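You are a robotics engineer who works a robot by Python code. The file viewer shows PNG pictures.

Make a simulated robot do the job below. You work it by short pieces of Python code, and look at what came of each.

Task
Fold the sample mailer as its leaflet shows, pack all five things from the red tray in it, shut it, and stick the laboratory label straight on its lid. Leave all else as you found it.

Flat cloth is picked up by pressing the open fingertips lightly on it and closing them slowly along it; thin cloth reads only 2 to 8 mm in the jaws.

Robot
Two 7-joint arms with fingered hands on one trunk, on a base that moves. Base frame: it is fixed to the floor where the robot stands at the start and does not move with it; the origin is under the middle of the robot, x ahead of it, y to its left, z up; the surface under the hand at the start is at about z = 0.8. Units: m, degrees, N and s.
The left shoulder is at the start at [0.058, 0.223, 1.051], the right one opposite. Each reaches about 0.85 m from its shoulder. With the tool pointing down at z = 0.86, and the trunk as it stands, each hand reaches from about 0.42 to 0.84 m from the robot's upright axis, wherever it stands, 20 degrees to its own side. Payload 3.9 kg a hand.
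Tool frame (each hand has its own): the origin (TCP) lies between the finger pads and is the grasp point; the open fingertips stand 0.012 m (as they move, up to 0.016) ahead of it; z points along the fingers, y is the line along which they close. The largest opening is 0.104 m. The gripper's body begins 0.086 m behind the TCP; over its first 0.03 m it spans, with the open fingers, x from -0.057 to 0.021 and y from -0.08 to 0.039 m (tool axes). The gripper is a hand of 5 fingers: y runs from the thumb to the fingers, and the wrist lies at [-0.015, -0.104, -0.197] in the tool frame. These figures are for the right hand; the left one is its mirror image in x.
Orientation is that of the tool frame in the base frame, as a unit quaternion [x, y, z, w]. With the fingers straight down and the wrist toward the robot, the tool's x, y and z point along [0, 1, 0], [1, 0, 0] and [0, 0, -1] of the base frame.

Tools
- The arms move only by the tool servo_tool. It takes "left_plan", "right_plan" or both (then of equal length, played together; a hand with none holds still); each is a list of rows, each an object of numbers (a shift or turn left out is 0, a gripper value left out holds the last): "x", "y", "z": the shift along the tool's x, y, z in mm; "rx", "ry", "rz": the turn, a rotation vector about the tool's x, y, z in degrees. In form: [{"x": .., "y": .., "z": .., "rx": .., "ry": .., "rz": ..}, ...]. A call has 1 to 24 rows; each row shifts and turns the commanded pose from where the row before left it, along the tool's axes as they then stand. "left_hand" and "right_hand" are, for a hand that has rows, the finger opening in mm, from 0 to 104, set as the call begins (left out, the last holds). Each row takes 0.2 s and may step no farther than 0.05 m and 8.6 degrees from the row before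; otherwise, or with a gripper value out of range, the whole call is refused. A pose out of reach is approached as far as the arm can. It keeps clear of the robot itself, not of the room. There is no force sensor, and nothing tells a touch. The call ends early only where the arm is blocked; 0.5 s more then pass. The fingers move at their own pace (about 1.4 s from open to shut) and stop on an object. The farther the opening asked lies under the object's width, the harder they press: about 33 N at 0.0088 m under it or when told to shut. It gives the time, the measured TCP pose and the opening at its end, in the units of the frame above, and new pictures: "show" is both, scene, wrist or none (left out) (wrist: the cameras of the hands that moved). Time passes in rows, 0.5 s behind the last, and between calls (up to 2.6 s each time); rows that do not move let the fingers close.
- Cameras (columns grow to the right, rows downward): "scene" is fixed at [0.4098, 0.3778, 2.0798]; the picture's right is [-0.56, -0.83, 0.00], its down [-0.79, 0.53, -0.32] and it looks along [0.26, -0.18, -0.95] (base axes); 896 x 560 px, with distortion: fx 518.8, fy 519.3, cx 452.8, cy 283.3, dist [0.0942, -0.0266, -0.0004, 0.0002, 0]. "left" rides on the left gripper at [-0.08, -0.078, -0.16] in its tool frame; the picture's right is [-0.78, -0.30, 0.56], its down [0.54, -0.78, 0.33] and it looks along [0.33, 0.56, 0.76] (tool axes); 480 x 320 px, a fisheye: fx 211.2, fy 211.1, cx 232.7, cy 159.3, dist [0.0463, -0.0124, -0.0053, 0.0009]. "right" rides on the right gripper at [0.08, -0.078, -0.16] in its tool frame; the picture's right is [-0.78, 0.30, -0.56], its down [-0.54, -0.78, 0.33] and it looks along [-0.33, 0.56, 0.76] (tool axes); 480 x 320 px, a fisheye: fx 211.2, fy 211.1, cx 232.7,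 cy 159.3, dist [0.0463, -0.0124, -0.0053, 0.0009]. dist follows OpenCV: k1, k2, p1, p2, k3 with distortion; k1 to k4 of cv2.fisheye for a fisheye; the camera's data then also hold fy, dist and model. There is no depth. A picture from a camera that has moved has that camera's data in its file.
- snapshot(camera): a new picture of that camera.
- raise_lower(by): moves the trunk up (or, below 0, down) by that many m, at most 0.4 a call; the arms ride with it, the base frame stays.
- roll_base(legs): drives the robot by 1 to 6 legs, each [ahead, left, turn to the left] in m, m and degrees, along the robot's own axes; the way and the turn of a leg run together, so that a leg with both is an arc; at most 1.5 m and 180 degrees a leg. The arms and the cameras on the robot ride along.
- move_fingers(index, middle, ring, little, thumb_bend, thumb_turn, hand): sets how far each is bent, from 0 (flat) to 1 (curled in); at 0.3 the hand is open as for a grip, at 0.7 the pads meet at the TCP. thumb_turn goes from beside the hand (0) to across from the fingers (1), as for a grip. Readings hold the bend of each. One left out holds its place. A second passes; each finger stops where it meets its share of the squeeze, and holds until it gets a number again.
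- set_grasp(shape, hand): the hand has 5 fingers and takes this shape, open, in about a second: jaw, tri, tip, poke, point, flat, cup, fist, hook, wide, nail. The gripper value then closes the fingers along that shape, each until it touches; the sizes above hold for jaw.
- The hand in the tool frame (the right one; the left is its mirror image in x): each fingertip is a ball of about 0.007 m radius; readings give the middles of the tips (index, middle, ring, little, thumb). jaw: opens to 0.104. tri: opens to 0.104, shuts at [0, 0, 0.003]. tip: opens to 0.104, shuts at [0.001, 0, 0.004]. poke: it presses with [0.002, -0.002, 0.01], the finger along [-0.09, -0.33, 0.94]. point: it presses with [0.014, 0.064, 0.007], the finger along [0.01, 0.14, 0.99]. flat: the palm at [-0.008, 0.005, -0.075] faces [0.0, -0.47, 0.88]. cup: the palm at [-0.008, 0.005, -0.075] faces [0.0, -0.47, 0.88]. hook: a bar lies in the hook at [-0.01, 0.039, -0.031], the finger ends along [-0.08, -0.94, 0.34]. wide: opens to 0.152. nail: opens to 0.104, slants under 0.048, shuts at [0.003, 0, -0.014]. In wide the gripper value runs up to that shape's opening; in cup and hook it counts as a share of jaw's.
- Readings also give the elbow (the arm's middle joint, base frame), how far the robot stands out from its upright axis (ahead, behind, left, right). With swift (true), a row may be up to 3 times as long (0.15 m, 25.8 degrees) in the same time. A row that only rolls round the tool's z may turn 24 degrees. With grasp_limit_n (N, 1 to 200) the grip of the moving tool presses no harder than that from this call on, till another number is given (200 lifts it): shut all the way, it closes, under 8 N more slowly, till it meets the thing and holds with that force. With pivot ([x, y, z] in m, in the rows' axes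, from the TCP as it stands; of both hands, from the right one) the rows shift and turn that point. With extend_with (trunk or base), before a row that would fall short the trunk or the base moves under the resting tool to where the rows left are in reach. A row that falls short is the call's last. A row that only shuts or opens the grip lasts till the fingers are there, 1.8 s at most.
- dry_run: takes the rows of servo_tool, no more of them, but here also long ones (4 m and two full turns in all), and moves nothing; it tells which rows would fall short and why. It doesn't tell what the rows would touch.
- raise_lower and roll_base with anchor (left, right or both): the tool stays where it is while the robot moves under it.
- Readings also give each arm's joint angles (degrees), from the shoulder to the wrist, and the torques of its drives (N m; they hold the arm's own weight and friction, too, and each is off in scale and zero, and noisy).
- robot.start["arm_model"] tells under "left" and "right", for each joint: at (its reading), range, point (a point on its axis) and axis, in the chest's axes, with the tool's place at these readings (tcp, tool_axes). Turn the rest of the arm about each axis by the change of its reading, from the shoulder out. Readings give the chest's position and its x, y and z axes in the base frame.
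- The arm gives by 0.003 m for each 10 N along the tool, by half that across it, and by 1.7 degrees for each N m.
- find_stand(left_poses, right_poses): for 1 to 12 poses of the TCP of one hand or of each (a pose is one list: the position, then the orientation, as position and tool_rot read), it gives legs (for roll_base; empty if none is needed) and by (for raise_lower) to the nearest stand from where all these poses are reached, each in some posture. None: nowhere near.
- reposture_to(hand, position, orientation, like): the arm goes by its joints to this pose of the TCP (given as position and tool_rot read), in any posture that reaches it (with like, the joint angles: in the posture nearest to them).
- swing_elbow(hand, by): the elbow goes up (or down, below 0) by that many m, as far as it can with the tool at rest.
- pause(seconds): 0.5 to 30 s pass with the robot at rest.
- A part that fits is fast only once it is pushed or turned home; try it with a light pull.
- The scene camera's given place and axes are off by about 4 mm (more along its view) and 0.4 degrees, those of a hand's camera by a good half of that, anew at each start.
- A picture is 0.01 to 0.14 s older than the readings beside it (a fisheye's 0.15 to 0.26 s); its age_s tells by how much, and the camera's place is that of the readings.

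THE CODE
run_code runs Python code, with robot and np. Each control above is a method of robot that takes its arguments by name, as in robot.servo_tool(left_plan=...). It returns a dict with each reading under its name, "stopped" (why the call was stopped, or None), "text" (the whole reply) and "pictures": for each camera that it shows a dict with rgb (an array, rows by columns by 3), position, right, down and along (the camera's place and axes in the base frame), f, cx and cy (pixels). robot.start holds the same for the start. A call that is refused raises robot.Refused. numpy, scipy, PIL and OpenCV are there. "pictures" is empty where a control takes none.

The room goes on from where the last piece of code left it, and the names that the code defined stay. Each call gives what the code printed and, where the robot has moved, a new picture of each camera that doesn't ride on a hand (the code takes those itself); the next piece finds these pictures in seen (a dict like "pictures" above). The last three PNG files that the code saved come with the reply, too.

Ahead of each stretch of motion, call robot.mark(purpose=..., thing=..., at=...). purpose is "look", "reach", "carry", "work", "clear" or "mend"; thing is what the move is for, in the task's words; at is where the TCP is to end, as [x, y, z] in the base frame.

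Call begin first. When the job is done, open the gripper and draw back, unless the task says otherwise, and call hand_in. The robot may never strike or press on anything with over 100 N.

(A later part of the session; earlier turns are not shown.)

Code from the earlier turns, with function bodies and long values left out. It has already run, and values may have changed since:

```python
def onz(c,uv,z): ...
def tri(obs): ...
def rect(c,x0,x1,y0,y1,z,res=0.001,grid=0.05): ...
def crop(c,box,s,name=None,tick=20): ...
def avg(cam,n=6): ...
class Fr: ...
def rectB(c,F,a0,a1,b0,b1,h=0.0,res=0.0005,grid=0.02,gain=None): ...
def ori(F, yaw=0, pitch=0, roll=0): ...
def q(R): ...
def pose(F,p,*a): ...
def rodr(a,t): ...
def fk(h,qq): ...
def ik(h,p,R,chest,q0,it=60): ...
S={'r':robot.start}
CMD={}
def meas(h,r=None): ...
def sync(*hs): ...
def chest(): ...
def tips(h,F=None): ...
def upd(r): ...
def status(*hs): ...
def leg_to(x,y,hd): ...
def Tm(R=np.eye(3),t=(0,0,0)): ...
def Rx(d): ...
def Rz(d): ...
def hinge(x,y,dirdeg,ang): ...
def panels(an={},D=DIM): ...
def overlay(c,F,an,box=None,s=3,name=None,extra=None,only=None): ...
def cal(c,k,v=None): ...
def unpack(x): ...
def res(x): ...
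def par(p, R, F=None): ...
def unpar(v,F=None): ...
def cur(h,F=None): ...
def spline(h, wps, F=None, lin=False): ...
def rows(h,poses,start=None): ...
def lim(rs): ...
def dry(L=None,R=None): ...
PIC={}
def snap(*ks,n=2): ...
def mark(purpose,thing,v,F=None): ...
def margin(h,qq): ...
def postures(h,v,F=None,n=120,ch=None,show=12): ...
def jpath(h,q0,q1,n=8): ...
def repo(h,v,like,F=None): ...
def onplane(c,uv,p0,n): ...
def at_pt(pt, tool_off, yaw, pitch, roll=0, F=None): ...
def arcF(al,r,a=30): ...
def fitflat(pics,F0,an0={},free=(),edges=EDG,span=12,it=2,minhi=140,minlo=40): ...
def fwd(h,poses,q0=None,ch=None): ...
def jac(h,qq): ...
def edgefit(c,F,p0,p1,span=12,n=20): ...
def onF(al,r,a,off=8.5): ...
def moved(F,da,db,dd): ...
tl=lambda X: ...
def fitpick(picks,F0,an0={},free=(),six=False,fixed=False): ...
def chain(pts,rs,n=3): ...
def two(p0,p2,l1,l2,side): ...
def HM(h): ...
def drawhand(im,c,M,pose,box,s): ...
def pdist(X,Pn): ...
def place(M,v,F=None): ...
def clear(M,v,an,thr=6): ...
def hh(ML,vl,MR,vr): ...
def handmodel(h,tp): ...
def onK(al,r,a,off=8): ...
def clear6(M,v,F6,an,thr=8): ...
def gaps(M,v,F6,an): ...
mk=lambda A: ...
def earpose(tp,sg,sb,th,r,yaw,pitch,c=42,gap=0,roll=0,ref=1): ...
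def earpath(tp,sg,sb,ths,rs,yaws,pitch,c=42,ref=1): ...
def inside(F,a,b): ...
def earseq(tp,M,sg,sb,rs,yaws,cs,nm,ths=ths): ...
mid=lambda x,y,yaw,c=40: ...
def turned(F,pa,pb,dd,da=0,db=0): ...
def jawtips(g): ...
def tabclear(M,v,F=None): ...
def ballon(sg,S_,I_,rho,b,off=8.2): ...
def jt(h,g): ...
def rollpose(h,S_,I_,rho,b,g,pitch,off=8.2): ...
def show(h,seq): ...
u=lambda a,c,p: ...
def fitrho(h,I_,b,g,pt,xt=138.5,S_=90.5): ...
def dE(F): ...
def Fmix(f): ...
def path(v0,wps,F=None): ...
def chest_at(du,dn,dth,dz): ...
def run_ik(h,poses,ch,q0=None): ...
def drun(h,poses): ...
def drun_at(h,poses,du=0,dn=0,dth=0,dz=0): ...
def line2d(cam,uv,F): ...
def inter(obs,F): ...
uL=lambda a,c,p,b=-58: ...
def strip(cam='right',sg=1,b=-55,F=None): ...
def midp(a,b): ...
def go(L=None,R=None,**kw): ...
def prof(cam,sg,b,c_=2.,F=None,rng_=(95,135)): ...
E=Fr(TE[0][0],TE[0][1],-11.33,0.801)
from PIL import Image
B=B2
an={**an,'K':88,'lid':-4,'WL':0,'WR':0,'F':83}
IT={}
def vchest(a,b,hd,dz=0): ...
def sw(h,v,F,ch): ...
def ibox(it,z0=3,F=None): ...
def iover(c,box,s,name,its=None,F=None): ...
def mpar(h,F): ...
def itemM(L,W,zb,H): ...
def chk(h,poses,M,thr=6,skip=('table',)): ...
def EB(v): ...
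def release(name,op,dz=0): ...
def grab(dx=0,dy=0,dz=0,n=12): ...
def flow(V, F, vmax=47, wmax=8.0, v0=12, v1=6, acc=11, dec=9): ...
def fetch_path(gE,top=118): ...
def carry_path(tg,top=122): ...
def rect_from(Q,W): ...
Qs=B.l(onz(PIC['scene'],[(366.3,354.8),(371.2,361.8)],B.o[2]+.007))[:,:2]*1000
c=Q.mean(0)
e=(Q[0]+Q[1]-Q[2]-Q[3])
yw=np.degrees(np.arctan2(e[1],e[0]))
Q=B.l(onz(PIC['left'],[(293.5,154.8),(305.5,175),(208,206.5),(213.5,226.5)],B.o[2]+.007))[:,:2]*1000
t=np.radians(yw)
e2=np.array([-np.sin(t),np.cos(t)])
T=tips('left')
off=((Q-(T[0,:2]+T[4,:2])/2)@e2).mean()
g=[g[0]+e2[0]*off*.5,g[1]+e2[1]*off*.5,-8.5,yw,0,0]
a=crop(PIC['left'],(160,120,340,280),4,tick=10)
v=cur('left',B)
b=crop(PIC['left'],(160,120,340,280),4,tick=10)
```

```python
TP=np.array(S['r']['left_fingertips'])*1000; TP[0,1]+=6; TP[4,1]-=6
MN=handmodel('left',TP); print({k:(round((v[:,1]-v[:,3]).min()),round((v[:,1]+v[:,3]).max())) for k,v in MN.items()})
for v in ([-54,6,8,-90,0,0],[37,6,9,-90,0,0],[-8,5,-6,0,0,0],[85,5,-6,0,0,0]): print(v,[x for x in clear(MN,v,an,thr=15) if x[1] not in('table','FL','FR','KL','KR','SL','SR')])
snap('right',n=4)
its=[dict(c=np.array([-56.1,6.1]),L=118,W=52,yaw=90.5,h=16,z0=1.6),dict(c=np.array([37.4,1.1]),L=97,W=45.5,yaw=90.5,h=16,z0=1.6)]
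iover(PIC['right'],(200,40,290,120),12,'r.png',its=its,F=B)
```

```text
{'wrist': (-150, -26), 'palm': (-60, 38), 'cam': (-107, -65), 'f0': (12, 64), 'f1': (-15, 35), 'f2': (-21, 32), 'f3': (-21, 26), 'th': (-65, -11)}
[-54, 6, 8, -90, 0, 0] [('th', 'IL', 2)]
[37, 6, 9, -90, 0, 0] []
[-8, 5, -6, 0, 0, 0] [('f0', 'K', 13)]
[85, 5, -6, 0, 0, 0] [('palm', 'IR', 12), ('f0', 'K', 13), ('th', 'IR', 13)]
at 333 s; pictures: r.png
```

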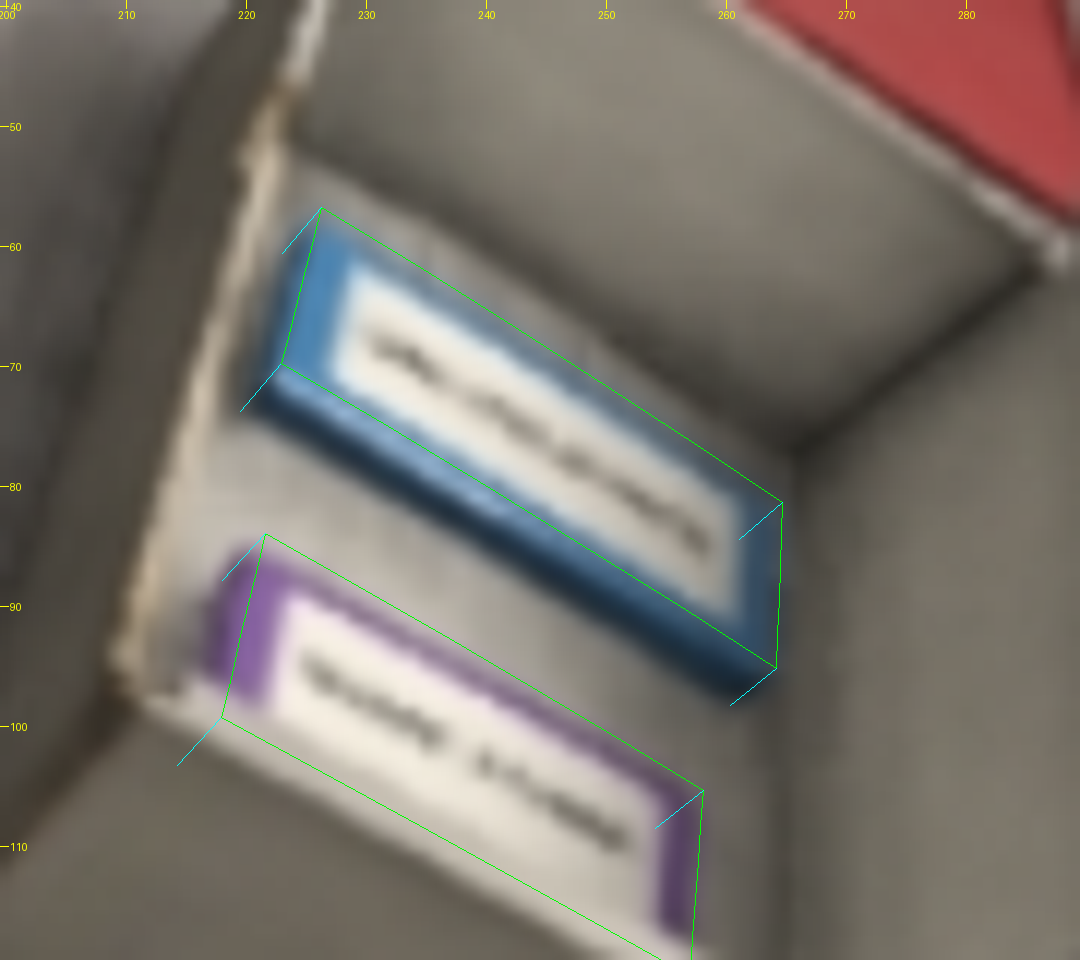

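```python
v=cur('left',B); tg=[-47,5,8.8,-90,0,0]
PL=flow([v,[v[0],v[1],60,8,0,0],[-200,-22,90,-8,0,0],[-130,-14,102,-48,0,0],[-62,0,98,-82,0,0],[-48,4.5,70,-90,0,0],[-47,5,40,-90,0,0],tg],B,v0=8,acc=8,dec=7,v1=4)
MN['item']=itemM(130,24,-7,10); MN['item'][:,0]-=3; chk('left',PL,MN)
mark('carry','ear swab',tg)
go(L=PL)
print(np.array(S['r']['left_fingertips'])[[0,4]]*1000); print(tips('left').round(1)[[0,4]])
snap('left','right',n=2); crop(PIC['left'],(120,80,380,320),4,'l.png'); crop(PIC['right'],(200,20,300,120),9,'r.png')
```

```text
clear {} rows 21 max step [25.5  7.8]
NOTE ["left joints allow a turn about the tool's z of: [140.0, -190.0]"]
t 337.6 base [0.2325, 0.4494, -26.3] chest [0.2203, 0.4527, 1.1604]
left tcp [-46.5   6.    8.2] err [ 0.5  1.  -0.6] rot [ 0.1  0.1 -0.2] open 0.0192 nail 
   q [65.9, 38.8, -78.1, 91.4, 91.1, -54.3, -38.8] tau [13.91, 0.33, 7.06, 3.66, 0.27, 0.44, 0.14] elb [-402. -153.  240.]
[[ -2.8  17.7 -14.1]
 [ -3.1 -17.7 -15.3]]
[[-28.7   3.2  22.3]
 [-64.1   2.8  23.5]]
at 338 s; pictures: scene, l.png, r.png
```

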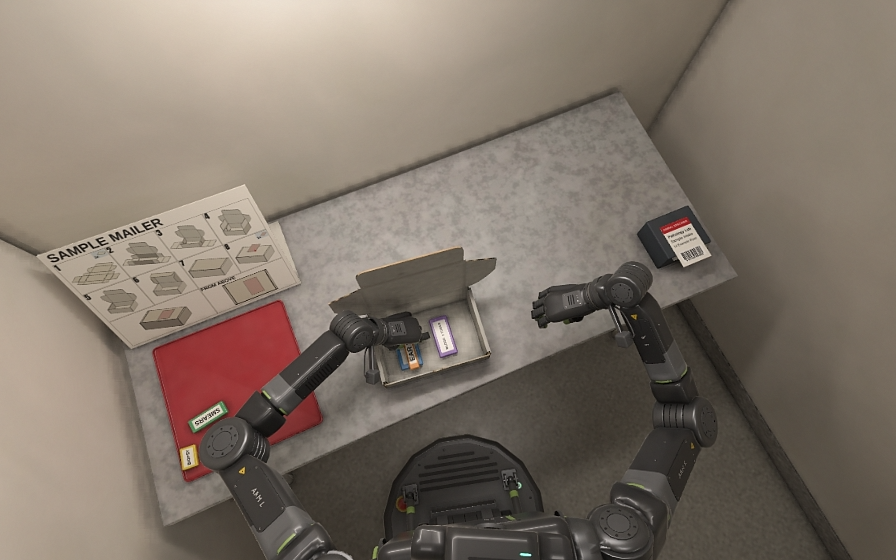

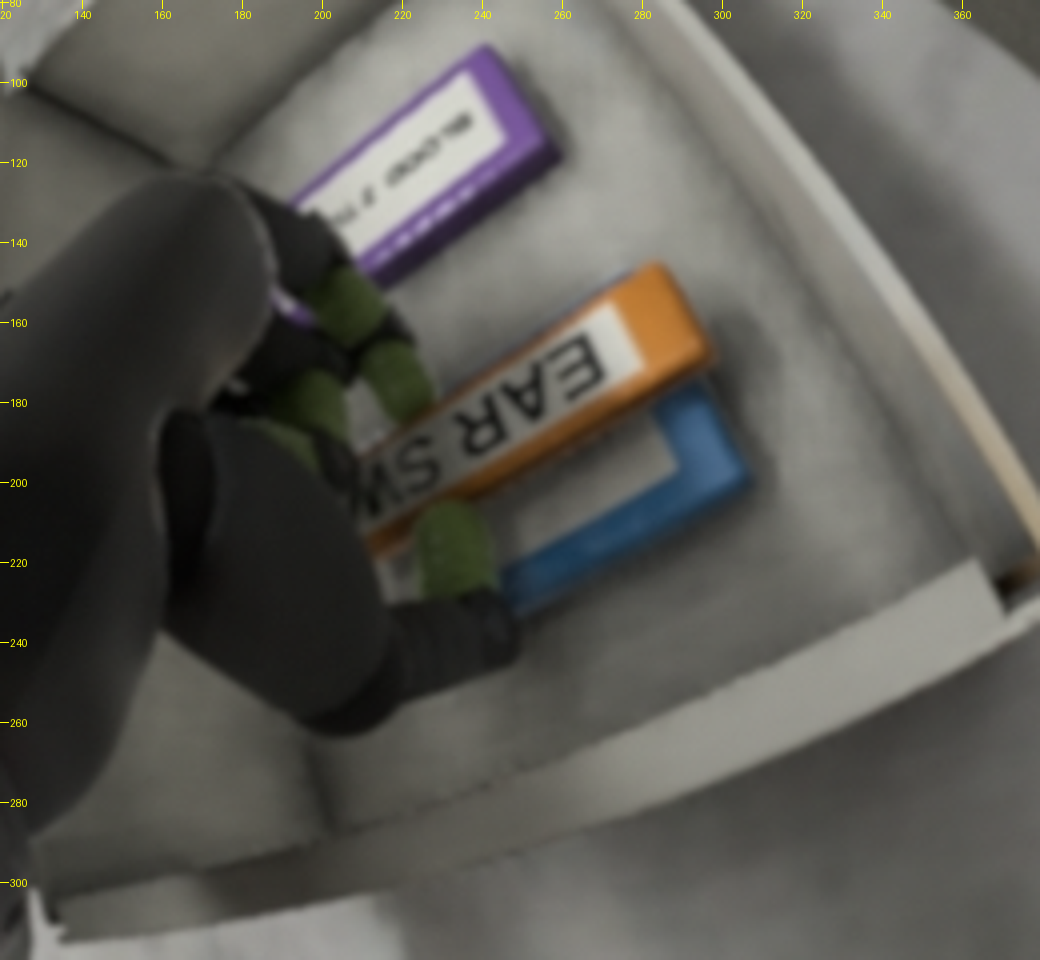

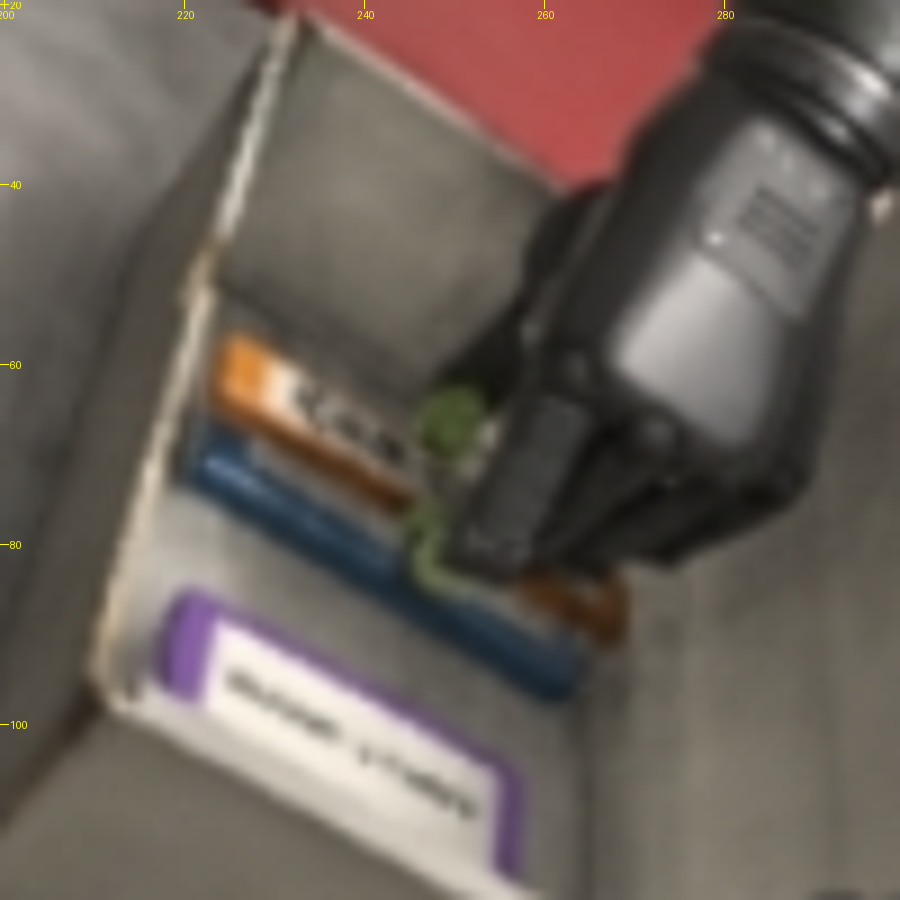

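```python
v=cur('left',B); v[2]-=2; mark('clear','ear swab',v); go(L=[unpar(v,B)]*3,lh=40,quiet=True)
def fetch_path(gE,top=104):
    v=cur('left',B); g=EB(gE); mix=lambda f,c,b=None:[v[0]+(g[0]-v[0])*f,v[1]+(g[1]-v[1])*f if b is None else b,c,*(v[3:]+(g[3:]-v[3:])*f)]
    L=v[0]-g[0]; f=(v[0]+200)/L
    V=[v,mix(0,v[2]+25),mix(1/L,top-34),mix(30/L,top-2,v[1]-3),mix(f,top,-18),mix(1-40/L,62,g[1]+(-18-g[1])*.12),mix(1-1/L,g[2]+16),g]
    return flow(V,B,v1=10)
it=IT['smears']; t=np.radians(11); g=[it['c'][0]-2.5*np.cos(t)+1,it['c'][1]-2.5*np.sin(t),14,11,0,0]
PL=fetch_path(g); del MN['item']; chk('left',PL,MN,thr=8); fwd('left',PL)
mark('reach','smears',[g[0],g[1],-3],E)
go(L=PL)
print(mpar('left',E).round(1)); print(tips('left',E).round(1)[[0,4]], E.l(np.array(S['r']['left_elbow']))*1000)
snap('left',n=2); iover(PIC['left'],(150,120,330,300),6,'l.png',its=[IT['smears'],IT['biopsy']])
```

```text
NOTE ["left joints allow a turn about the tool's z of: [140.0, -190.0]"]
clear {} rows 20 max step [39.   7.7]
[(0, 52), (0, 51), (0, 49), (0, 43), (0, 37), (0, 32), (0, 28), (0, 25), (0, 24), (0, 23), (0, 23), (0, 23), (0, 25), (0, 27), (0, 29), (0, 32), (0, 35), (0, 38), (0, 40), (0, 40)] [ 59.  97. -88. 104.  48. -32.  62.] elb [-571. -389.  371.]
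NOTE ["left joints allow a turn about the tool's z of: [10.0, -150.0]"]
t 343.6 base [0.2325, 0.4494, -26.3] chest [0.2206, 0.4563, 1.1586]
left tcp [-543.2  -31.6   14.3] err [-2.1  0.2  0.3] rot [ 0.1 -0.2 -0.1] open 0.0416 nail 
   q [58.3, 97.7, -87.1, 104.0, 47.9, -32.2, 61.9] tau [4.33, 7.93, 6.68, 1.4, -0.29, 0.19, 0.13] elb [-574. -389.  372.]
[-65.1 185.8  14.3  11.1  -0.1  -0.2]
[[-70.  212.5  28.9]
 [-57.8 157.9  29.5]] [-139.7561 -165.0282  372.4   ]
at 344 s; pictures: scene, l.png
```

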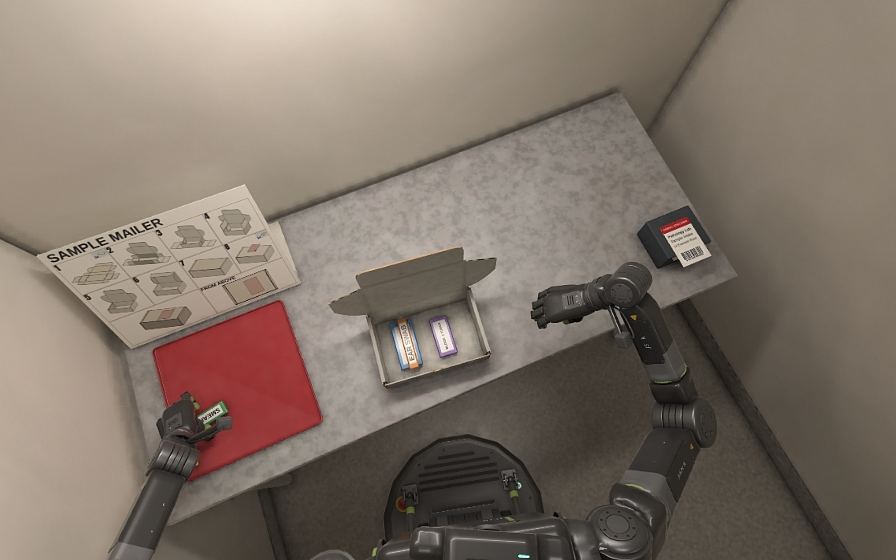

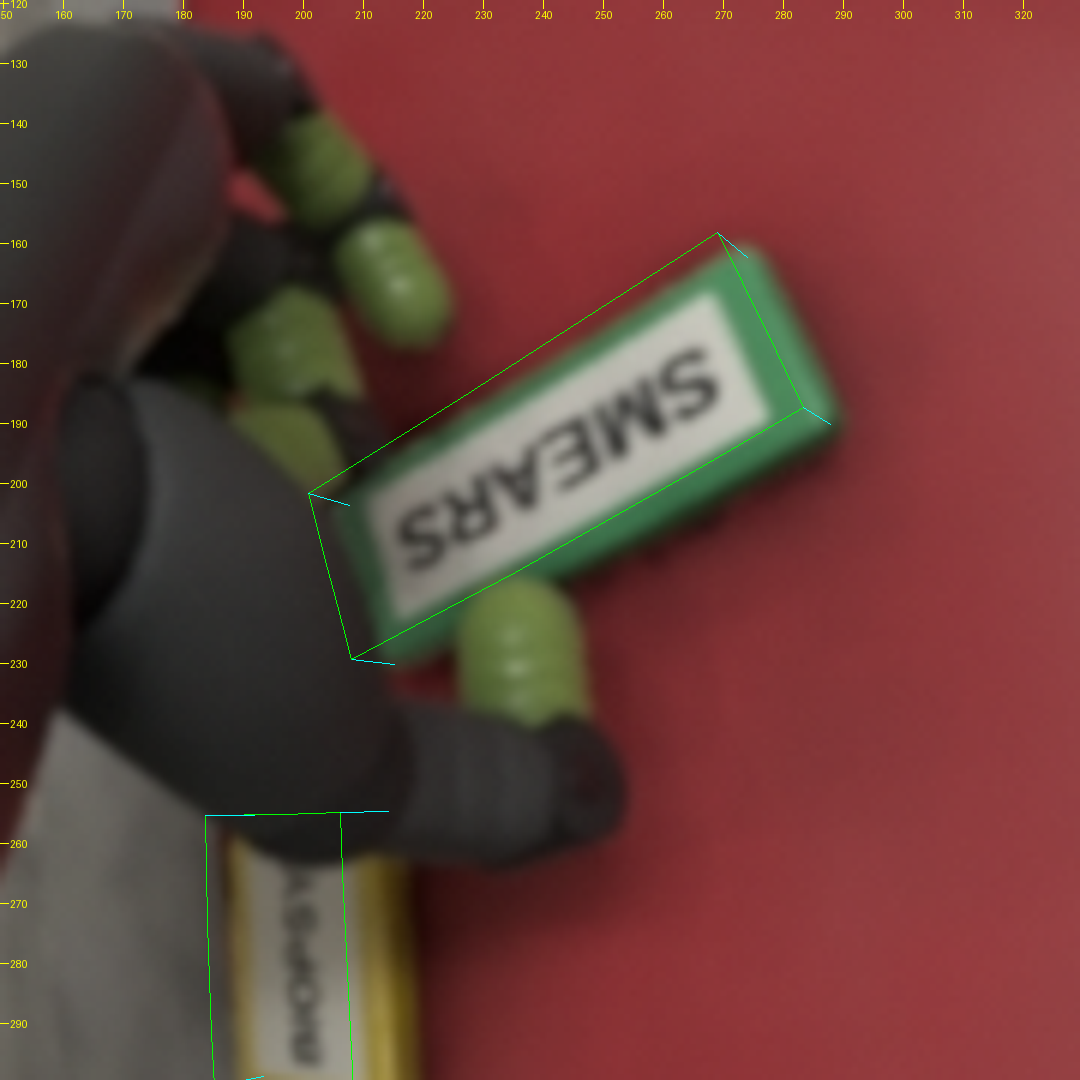

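```python
Q=E.l(onz(PIC['left'],[(268.3,167.5),(278,188.8),(215.5,223),(210.3,202.5)],E.o[2]+.013))[:,:2]*1000; c=Q.mean(0); e=Q[0]+Q[1]-Q[2]-Q[3]; print(Q.round(1),c,np.degrees(np.arctan2(e[1],e[0])))
T=tips('left',E); d=c-(T[0,:2]+T[4,:2])/2; print(d)
g=[g[0]+d[0]*.8,g[1]+d[1]*.5,-3.8,11,0,0]
go(L=spline('left',[(2,(g[0],g[1],3,11,0,0)),(2,g)],E))
print(tips('left',E).round(1)[[0,4]])
snap('left',n=1); crop(PIC['left'],(160,120,340,280),5,'l.png',tick=10)
```

```text
[[-27.1 201.4]
 [-23.1 179.9]
 [-90.4 167.2]
 [-94.  188.9]] [-58.6574 184.3374] 10.625554957547818
[ 5.2362 -0.8293]
NOTE ["left joints allow a turn about the tool's z of: [10.0, -150.0]"]
t 344.9 base [0.2325, 0.4494, -26.3] chest [0.2205, 0.4561, 1.1586]
left tcp [-538.   -32.    -3.4] err [-1.1 -0.3  0.4] rot [-0.1 -0.2 -0.1] open 0.0416 nail 
   q [57.4, 95.8, -88.7, 103.1, 43.3, -31.2, 66.5] tau [3.56, 7.87, 5.64, 1.64, -0.31, 0.04, 0.19] elb [-574. -379.  364.]
[[-64.9 211.4  11.2]
 [-52.7 156.8  11.8]]
at 345 s; pictures: scene, l.png
```

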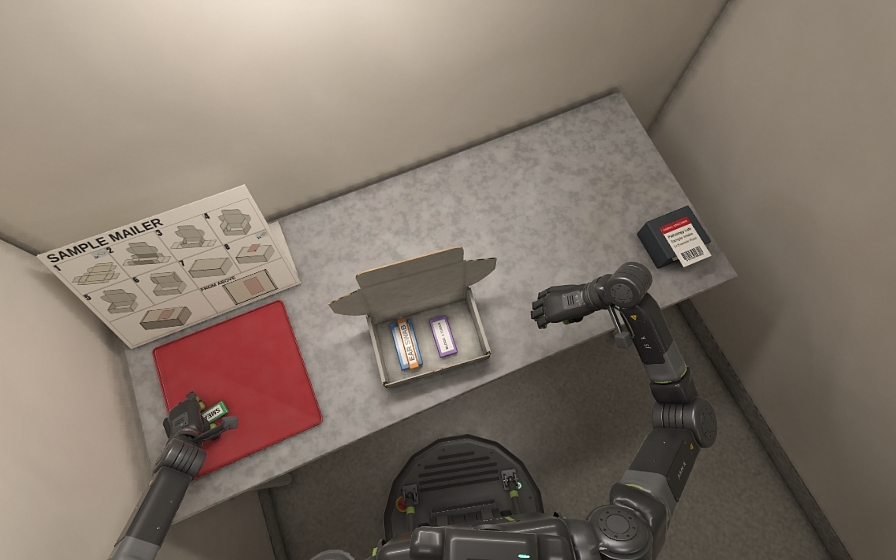

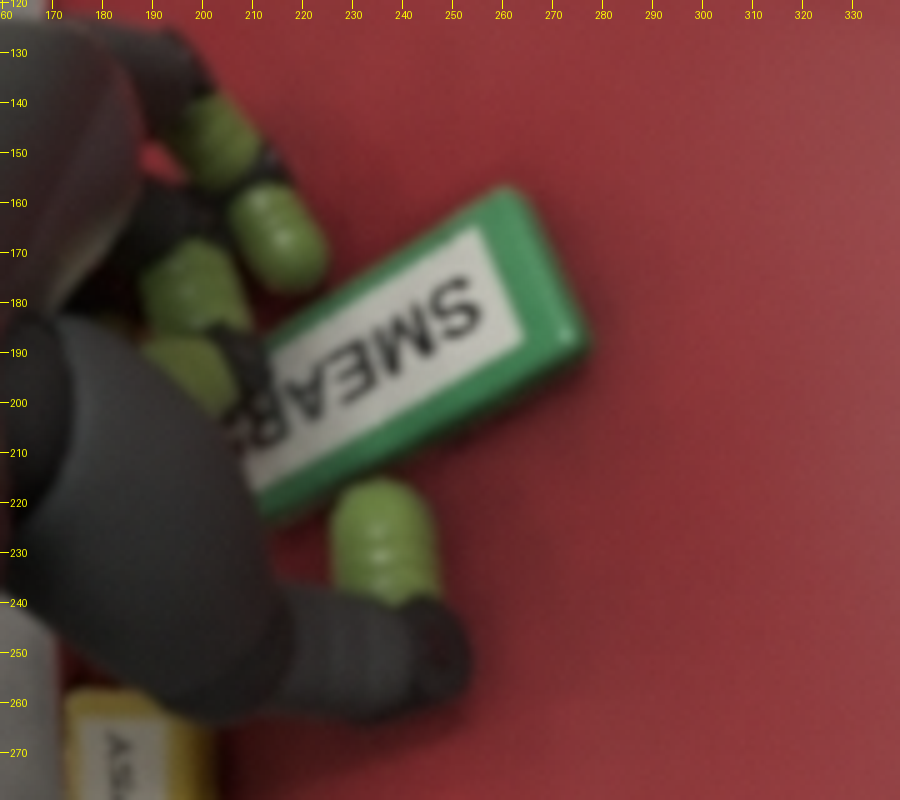

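```python
g[2]=-5.6; go(L=[unpar(g,E)]); print(tips('left',E).round(1)[[0,4]])
go(L=[CMD['left']],lh=0,grasp_limit_n=5); c_pick=mpar('left',E)[2]
print(tips('left',E).round(1)[[0,4]])
snap('left',n=1); a=crop(PIC['left'],(160,120,340,280),4,tick=10)
mark('carry','smears',[37,4,8])
v=cur('left',B); go(L=spline('left',[(4,(v[0],v[1],v[2]+32,v[3],0,0))],B))
print(np.array(S['r']['left_fingertips'])[[0,4]]*1000)
snap('left',n=1); b=crop(PIC['left'],(160,120,340,280),4,tick=10)
Image.fromarray(np.hstack([np.array(a),np.array(b)])).save('l.png')
```

```text
NOTE ["left joints allow a turn about the tool's z of: [10.0, -150.0]"]
t 345.5 base [0.2325, 0.4494, -26.3] chest [0.2202, 0.4561, 1.1586]
left tcp [-537.5  -31.1   -3.9] err [-0.5  0.6  1.7] rot [-0.2 -0.1 -0.2] open 0.0421 nail 
   q [57.4, 95.7, -88.8, 103.1, 42.9, -31.0, 67.1] tau [2.75, 6.62, 4.5, 1.83, -0.11, 0.03, 0.16] elb [-574. -379.  364.]
[[-64.3 212.2  10.8]
 [-51.9 157.7  11.2]]
NOTE ["left joints allow a turn about the tool's z of: [10.0, -150.0]"]
t 346.5 base [0.2325, 0.4494, -26.3] chest [0.2203, 0.4559, 1.1586]
left tcp [-537.1  -31.    -3.9] err [-0.1  0.6  1.7] rot [-0.2 -0.1 -0.2] open 0.0298 nail 
   q [57.4, 95.7, -88.8, 103.1, 43.0, -31.1, 66.9] tau [2.76, 6.72, 4.72, 1.07, -0.2, 0.09, 0.15] elb [-571. -381.  361.]
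[[-61.3 205.8  10.3]
 [-52.4 162.2  10.7]]
NOTE ["left joints allow a turn about the tool's z of: [10.0, -150.0]"]
t 347.7 base [0.2325, 0.4494, -26.3] chest [0.2205, 0.4563, 1.1586]
left tcp [-537.3  -31.8   27.1] err [-0.4 -0.1  0.7] rot [-0.1 -0.1 -0.1] open 0.0269 nail 
   q [58.2, 98.7, -84.9, 105.8, 49.6, -34.3, 60.5] tau [4.28, 7.87, 6.86, 1.35, -0.28, 0.18, 0.17] elb [-572. -395.  375.]
[[ -1.6  20.4 -13.4]
 [ -2.8 -22.8 -15.5]]
at 348 s; pictures: scene, l.png
```

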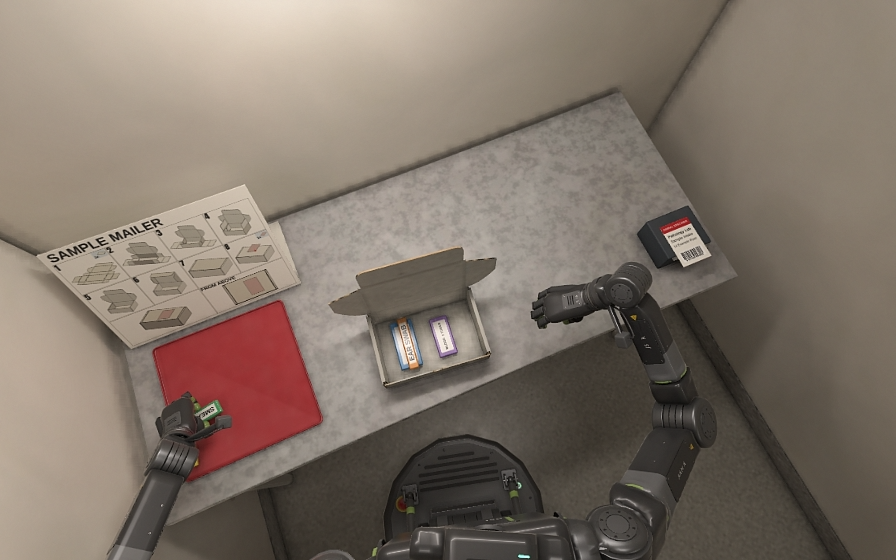

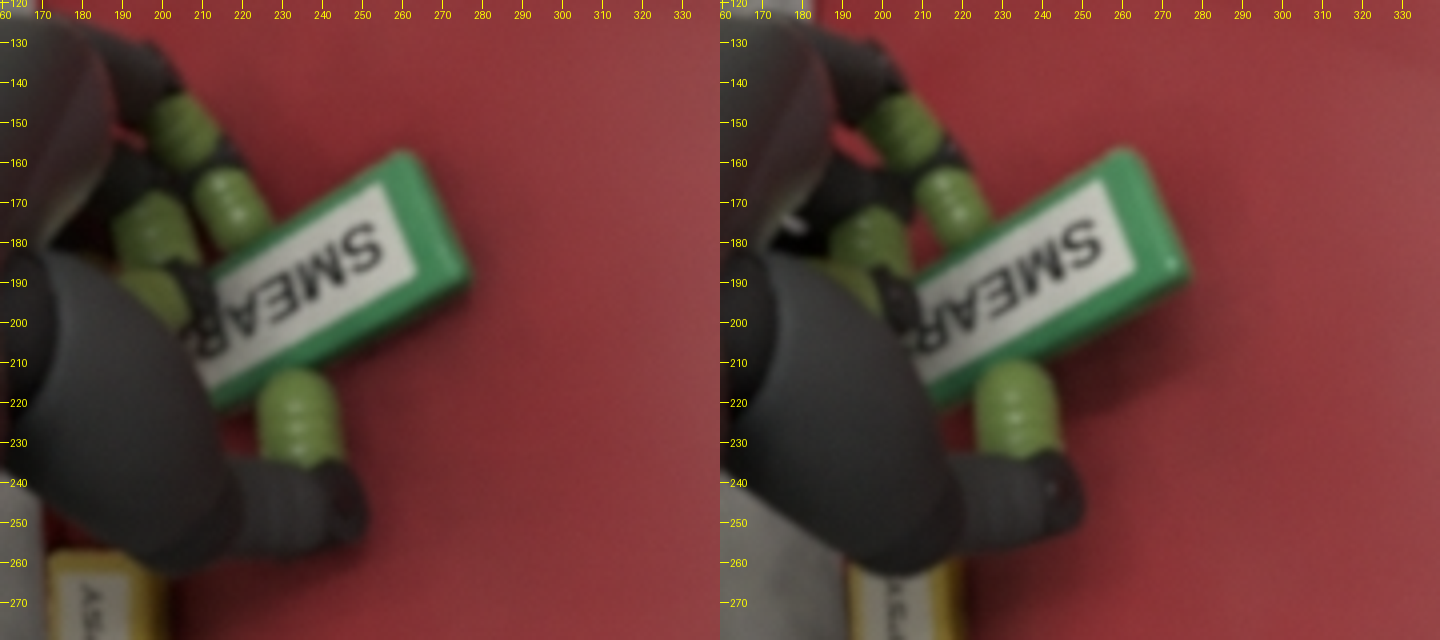

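```python
def carry2(tg,top=102,vmax=44):
    v=cur('left',B); tg=np.array(tg,float); mix=lambda f,c,b=None:[v[0]+(tg[0]-v[0])*f,v[1]+(tg[1]-v[1])*f if b is None else b,c,*(v[3:]+(tg[3:]-v[3:])*f)]
    f=(-190-v[0])/(tg[0]-v[0]); L=tg[0]-v[0]
    V=[v,mix(40/L,v[2]+18,v[1]+(-20-v[1])*min(.8,40/L/f)),mix(f,top,-20),mix(1-50/L,top-2,tg[1]-4),mix(1-4/L,top-36),mix(1,tg[2]+30),tg]
    return flow(V,B,vmax=vmax,v0=8,acc=9,dec=7,v1=4)
tg=[38,3,7.5,-90,0,0]; PL=carry2(tg); MN['item']=itemM(84,31,-7,11); chk('left',PL,MN,thr=8); assert len(PL)<=24
go(L=PL)
print(np.array(S['r']['left_fingertips'])[[0,4]]*1000); print(tips('left').round(1)[[0,4]])
snap('left','right','scene',n=2); crop(PIC['left'],(120,80,380,320),4,'l.png'); crop(PIC['scene'],(165,430,225,485),14,'t2.png',tick=5)
```

```text
clear {} rows 20 max step [43.8  8. ]
NOTE ["left joints allow a turn about the tool's z of: [130.0, -200.0]"]
t 352.2 base [0.2325, 0.4494, -26.3] chest [0.2204, 0.4532, 1.1596]
left tcp [38.6  6.1  9.9] err [0.6 3.1 2.4] rot [-0.1  0.1 -0.1] open 0.0265 nail 
   q [68.8, 26.1, -81.2, 84.6, 86.8, -52.6, -31.2] tau [13.02, -0.61, 5.39, 3.71, 0.17, 0.18, 0.18] elb [-330. -126.  236.]
[[ -2.7  20.2 -14. ]
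 [ -3.3 -22.7 -14. ]]
[[58.8  3.4 23.9]
 [15.9  2.7 23.9]]
at 352 s; pictures: scene, l.png, t2.png
```

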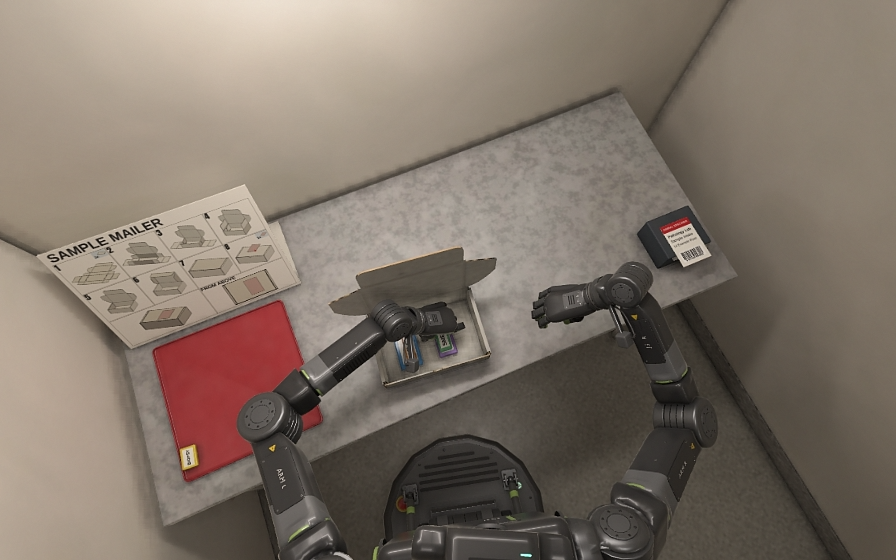

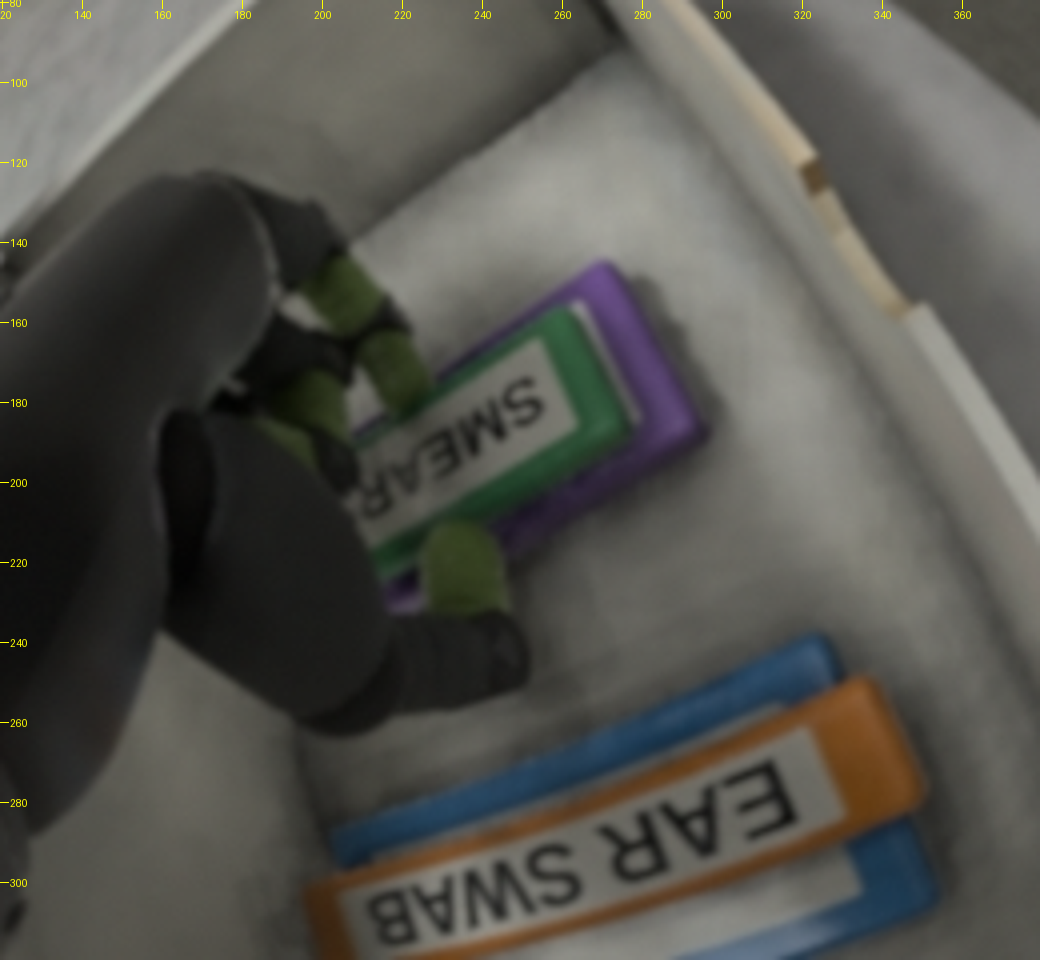

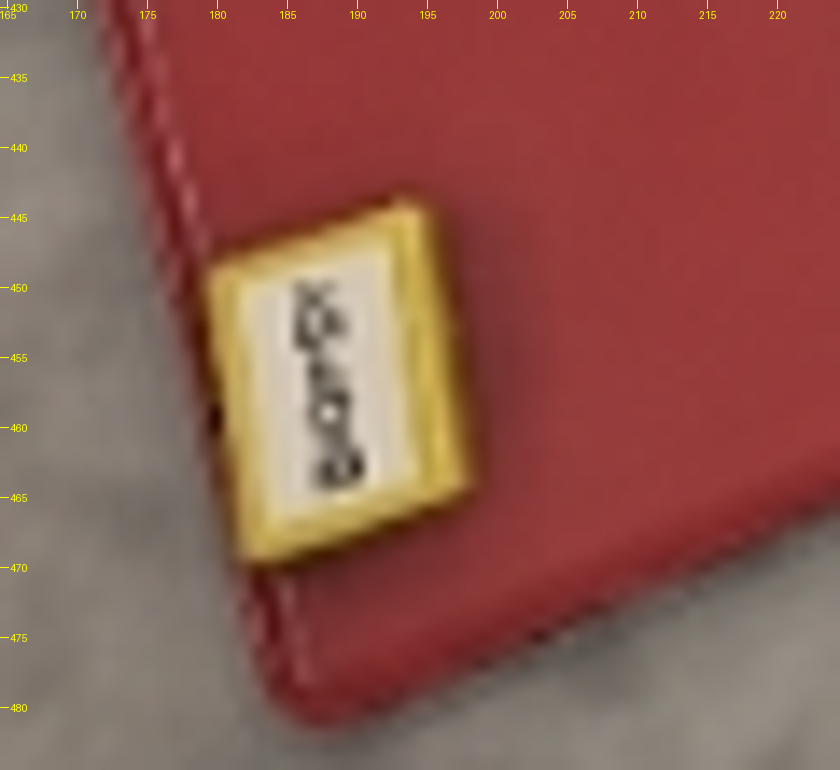

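```python
v=cur('left',B); v[2]+=2; mark('clear','smears',v); go(L=[unpar(v,B)]*3,lh=42,quiet=True); status('left')
t=np.radians(-5.5); g=[-119.5-2.5*np.cos(t),115.5,20,-5.5,0,0]
PL=fetch_path(g); del MN['item']; chk('left',PL,MN,thr=8)
qq=np.array(S['r']['left_joint angles'])
for p,R in PL:
    qq,e,el,wr=ik('left',p,R,chest(),qq); print(qq.round(),(E.l(el)*1000).round())
drun('left',PL)
```

```text
NOTE ["left joints allow a turn about the tool's z of: [130.0, -200.0]"]
t 354.2 base [0.2325, 0.4494, -26.3] chest [0.2208, 0.4528, 1.1595]
left tcp [35.8  5.3  9. ] err [-2.2  2.3 -0.5] rot [ 0.   0.  -0.2] open 0.0424 nail 
   q [68.8, 26.5, -81.2, 85.1, 86.7, -52.7, -31.0] tau [14.67, -0.57, 7.29, 3.73, 0.41, 0.38, 0.12] elb [-337. -124.  237.]
clear {} rows 20 max step [45.9  6.7]
[ 70.  27. -81.  86.  87. -54. -30.] [131.  72. 241.]
[ 72.  27. -80.  88.  88. -55. -28.] [129.  75. 251.]
[ 74.  28. -79.  90.  89. -58. -26.] [125.  79. 266.]
[ 77.  34. -78.  97.  89. -59. -20.] [ 93.  75. 281.]
[ 76.  42. -78. 104.  86. -57. -14.] [ 48.  59. 286.]
[ 75.  51. -77. 109.  84. -56.  -9.] [  6.  37. 292.]
[ 73.  59. -76. 114.  82. -54.  -5.] [-32.  10. 299.]
[ 72.  67. -76. 117.  82. -52.  -2.] [-64. -21. 309.]
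[ 70.  75. -75. 119.  82. -50.  -0.] [-91. -55. 322.]
[ 69.  82. -76. 121.  82. -47.   1.] [-112.  -91.  336.]
[ 67.  90. -76. 122.  83. -43.   2.] [-127. -126.  352.]
[ 66.  96. -78. 121.  84. -39.   2.] [-136. -159.  368.]
[ 65. 102. -80. 120.  85. -35.   1.] [-140. -187.  383.]
[ 64. 106. -82. 117.  88. -31.   0.] [-141. -209.  396.]
[ 63. 110. -85. 114.  90. -27.  -1.] [-141. -226.  404.]
[ 63. 112. -88. 110.  94. -24.  -3.] [-140. -236.  409.]
[ 63. 112. -91. 106.  97. -22.  -5.] [-140. -241.  410.]
[ 63. 112. -94. 103.  99. -20.  -6.] [-140. -240.  408.]
[ 63. 111. -97. 101.  99. -17.  -6.] [-141. -233.  404.]
[ 63. 110. -98. 100.  99. -15.  -6.] [-141. -228.  401.]
['every row is in reach']
at 354 s; pictures: scene
```

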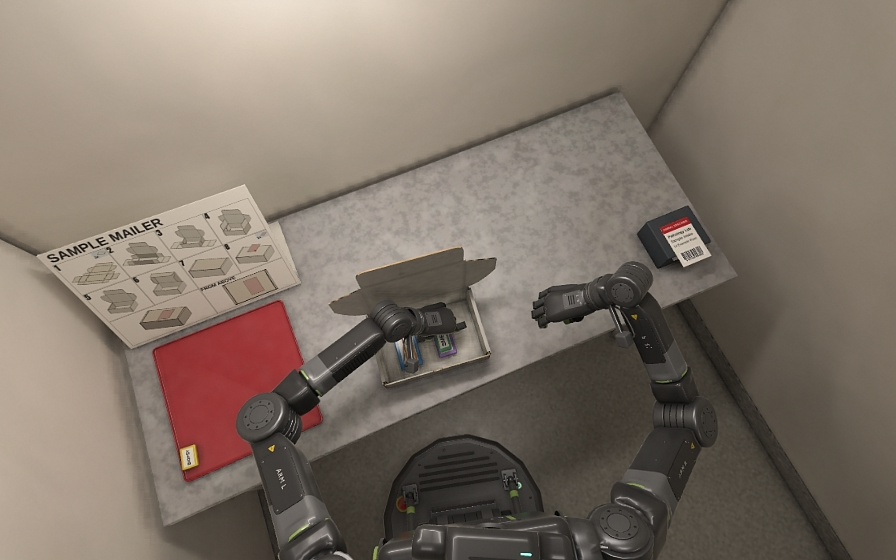

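```python
mark('reach','biopsy',[g[0],g[1],-4],E)
go(L=PL,lh=53)
print(mpar('left',E).round(1)); print(np.array(S['r']['left_fingertips'])[[0,4]]*1000); print(tips('left',E).round(1)[[0,4]], E.l(np.array(S['r']['left_elbow']))*1000)
IT['biopsy'].update(c=np.array([-119.5,115.5]),W=33)
snap('left',n=3); iover(PIC['left'],(170,130,320,280),7,'l.png',its=[IT['biopsy']])
```

```text
NOTE ["left joints allow a turn about the tool's z of: [0.0, 0.0]"]
t 359.5 base [0.2325, 0.4494, -26.3] chest [0.2191, 0.4555, 1.161]
left tcp [-589.9 -108.2   19.8] err [ 1.1  0.2 -0.2] rot [-0.3 -0.2 -0.2] open 0.0532 nail 
   q [63.0, 109.4, -98.5, 100.5, 97.4, -15.1, -4.4] tau [0.46, 6.52, 6.47, 0.53, 0.03, 0.51, 0.19] elb [-569. -450.  400.]
[-120.9  115.5   19.8   -5.3    0.3   -0.2]
[[  0.1  33.7  -9.8]
 [ -0.9 -34.7 -11.8]]
[[-117.9  149.1   29.8]
 [-123.3   80.9   31.4]] [-141.8332 -225.923   400.    ]
at 359 s; pictures: scene, l.png
```

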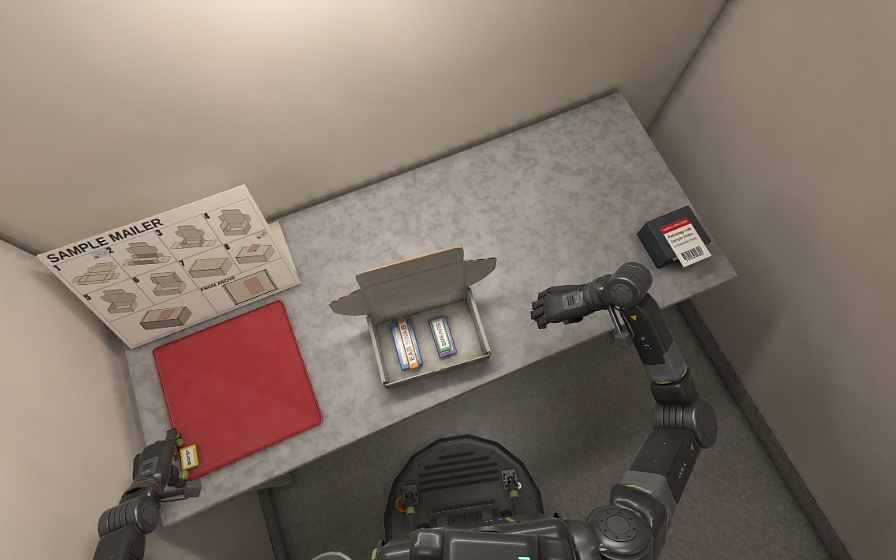

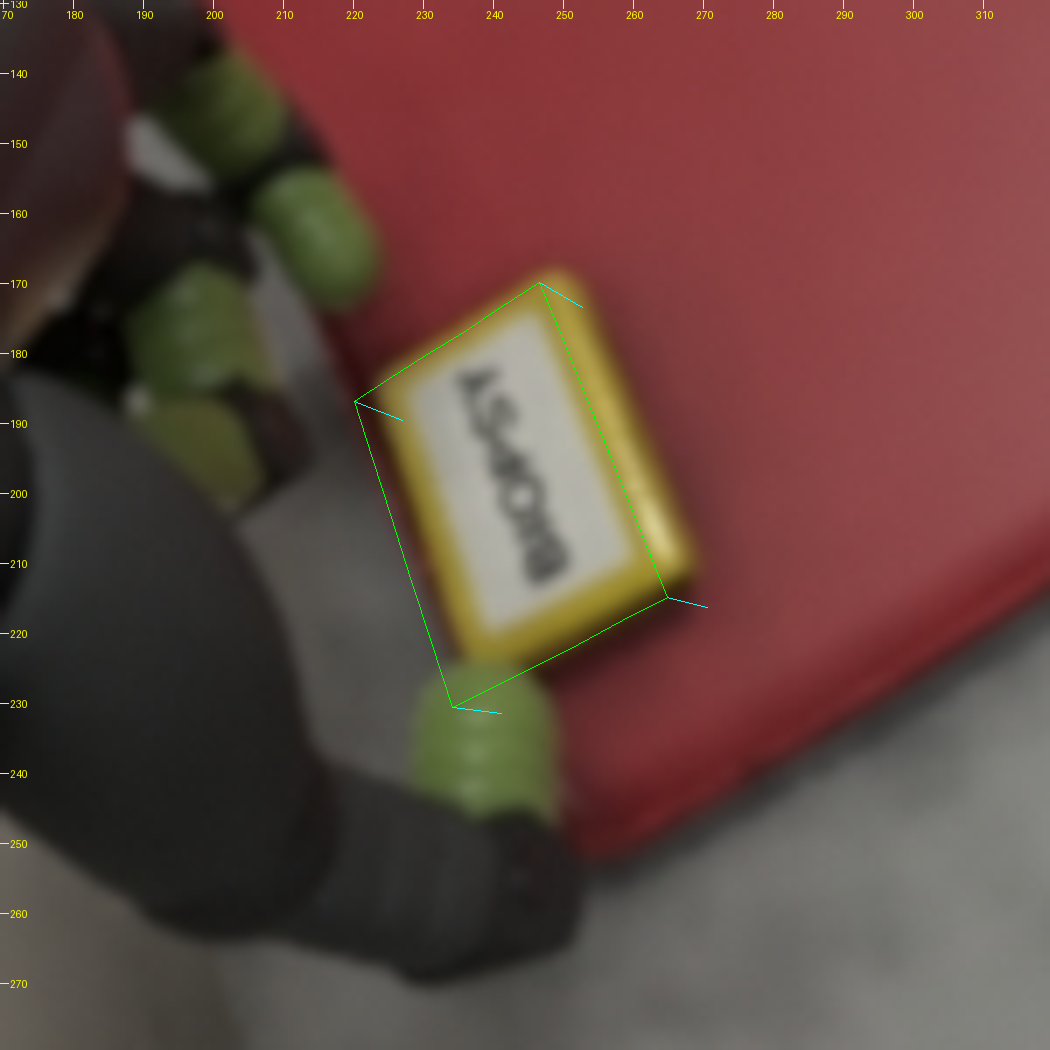

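```python
uv=[(245,172.8),(260.5,209),(239.5,220),(227,184.3)]
for a_,b_ in zip(uv,[(192.3,447),(194.5,463.5),(183.8,466.7),(181.5,450)]):
    X,r=tri([(PIC['left'],a_),(PIC['scene'],b_)]); print((E.l(X)*1000).round(1),r)
Q=E.l(onz(PIC['left'],uv,E.o[2]+.0145))[:,:2]*1000; c=Q.mean(0); e=Q[0]+Q[3]-Q[1]-Q[2]; print(Q.round(1),c,np.degrees(np.arctan2(e[1],e[0]))-90)
T=tips('left',E); d=c-(T[0,:2]+T[4,:2])/2; print(d)
g=[g[0]+d[0]*.8-1,g[1]+d[1]*.8,-0.8,-5.5,-1,0]
go(L=spline('left',[(2,(g[0],g[1],8,-5.5,-1,0)),(3,g)],E))
print(tips('left',E).round(1)[[0,4]])
snap('left',n=1); crop(PIC['left'],(170,130,320,280),6,'l.png',tick=10)
```

```text
[-101.8  129.5   26.5] [array([-2.1,  0.6]), array([ 1. , -0.2])]
[-103.6   92.2   29.8] [array([-3. ,  0.5]), array([ 1.2, -0.1])]
[-131.5   98.9   16.1] [array([-2.6,  1.9]), array([ 1.4, -0.8])]
[-125.9  134.4   21.4] [array([-2.7,  1.5]), array([ 1.5, -0.6])]
[[-103.8  136.3]
 [-106.5   97.2]
 [-129.1   99.6]
 [-125.8  138.3]] [-116.3222  117.8604] -4.457782719780923
[4.279  2.9014]
NOTE ["left joints allow a turn about the tool's z of: [0.0, 0.0]"]
t 360.9 base [0.2325, 0.4494, -26.3] chest [0.2188, 0.4552, 1.161]
left tcp [-588.4 -105.7    0.8] err [0.4 0.1 1.6] rot [-0.4 -0.  -0.2] open 0.0528 nail 
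   q [61.3, 106.8, -99.5, 98.8, 95.1, -13.0, -1.6] tau [0.11, 6.34, 4.49, 0.73, 0.0, 0.1, 0.14] elb [-572. -439.  394.]
[[-116.1  151.5   10.3]
 [-121.4   83.3   12.9]]
at 361 s; pictures: scene, l.png
```

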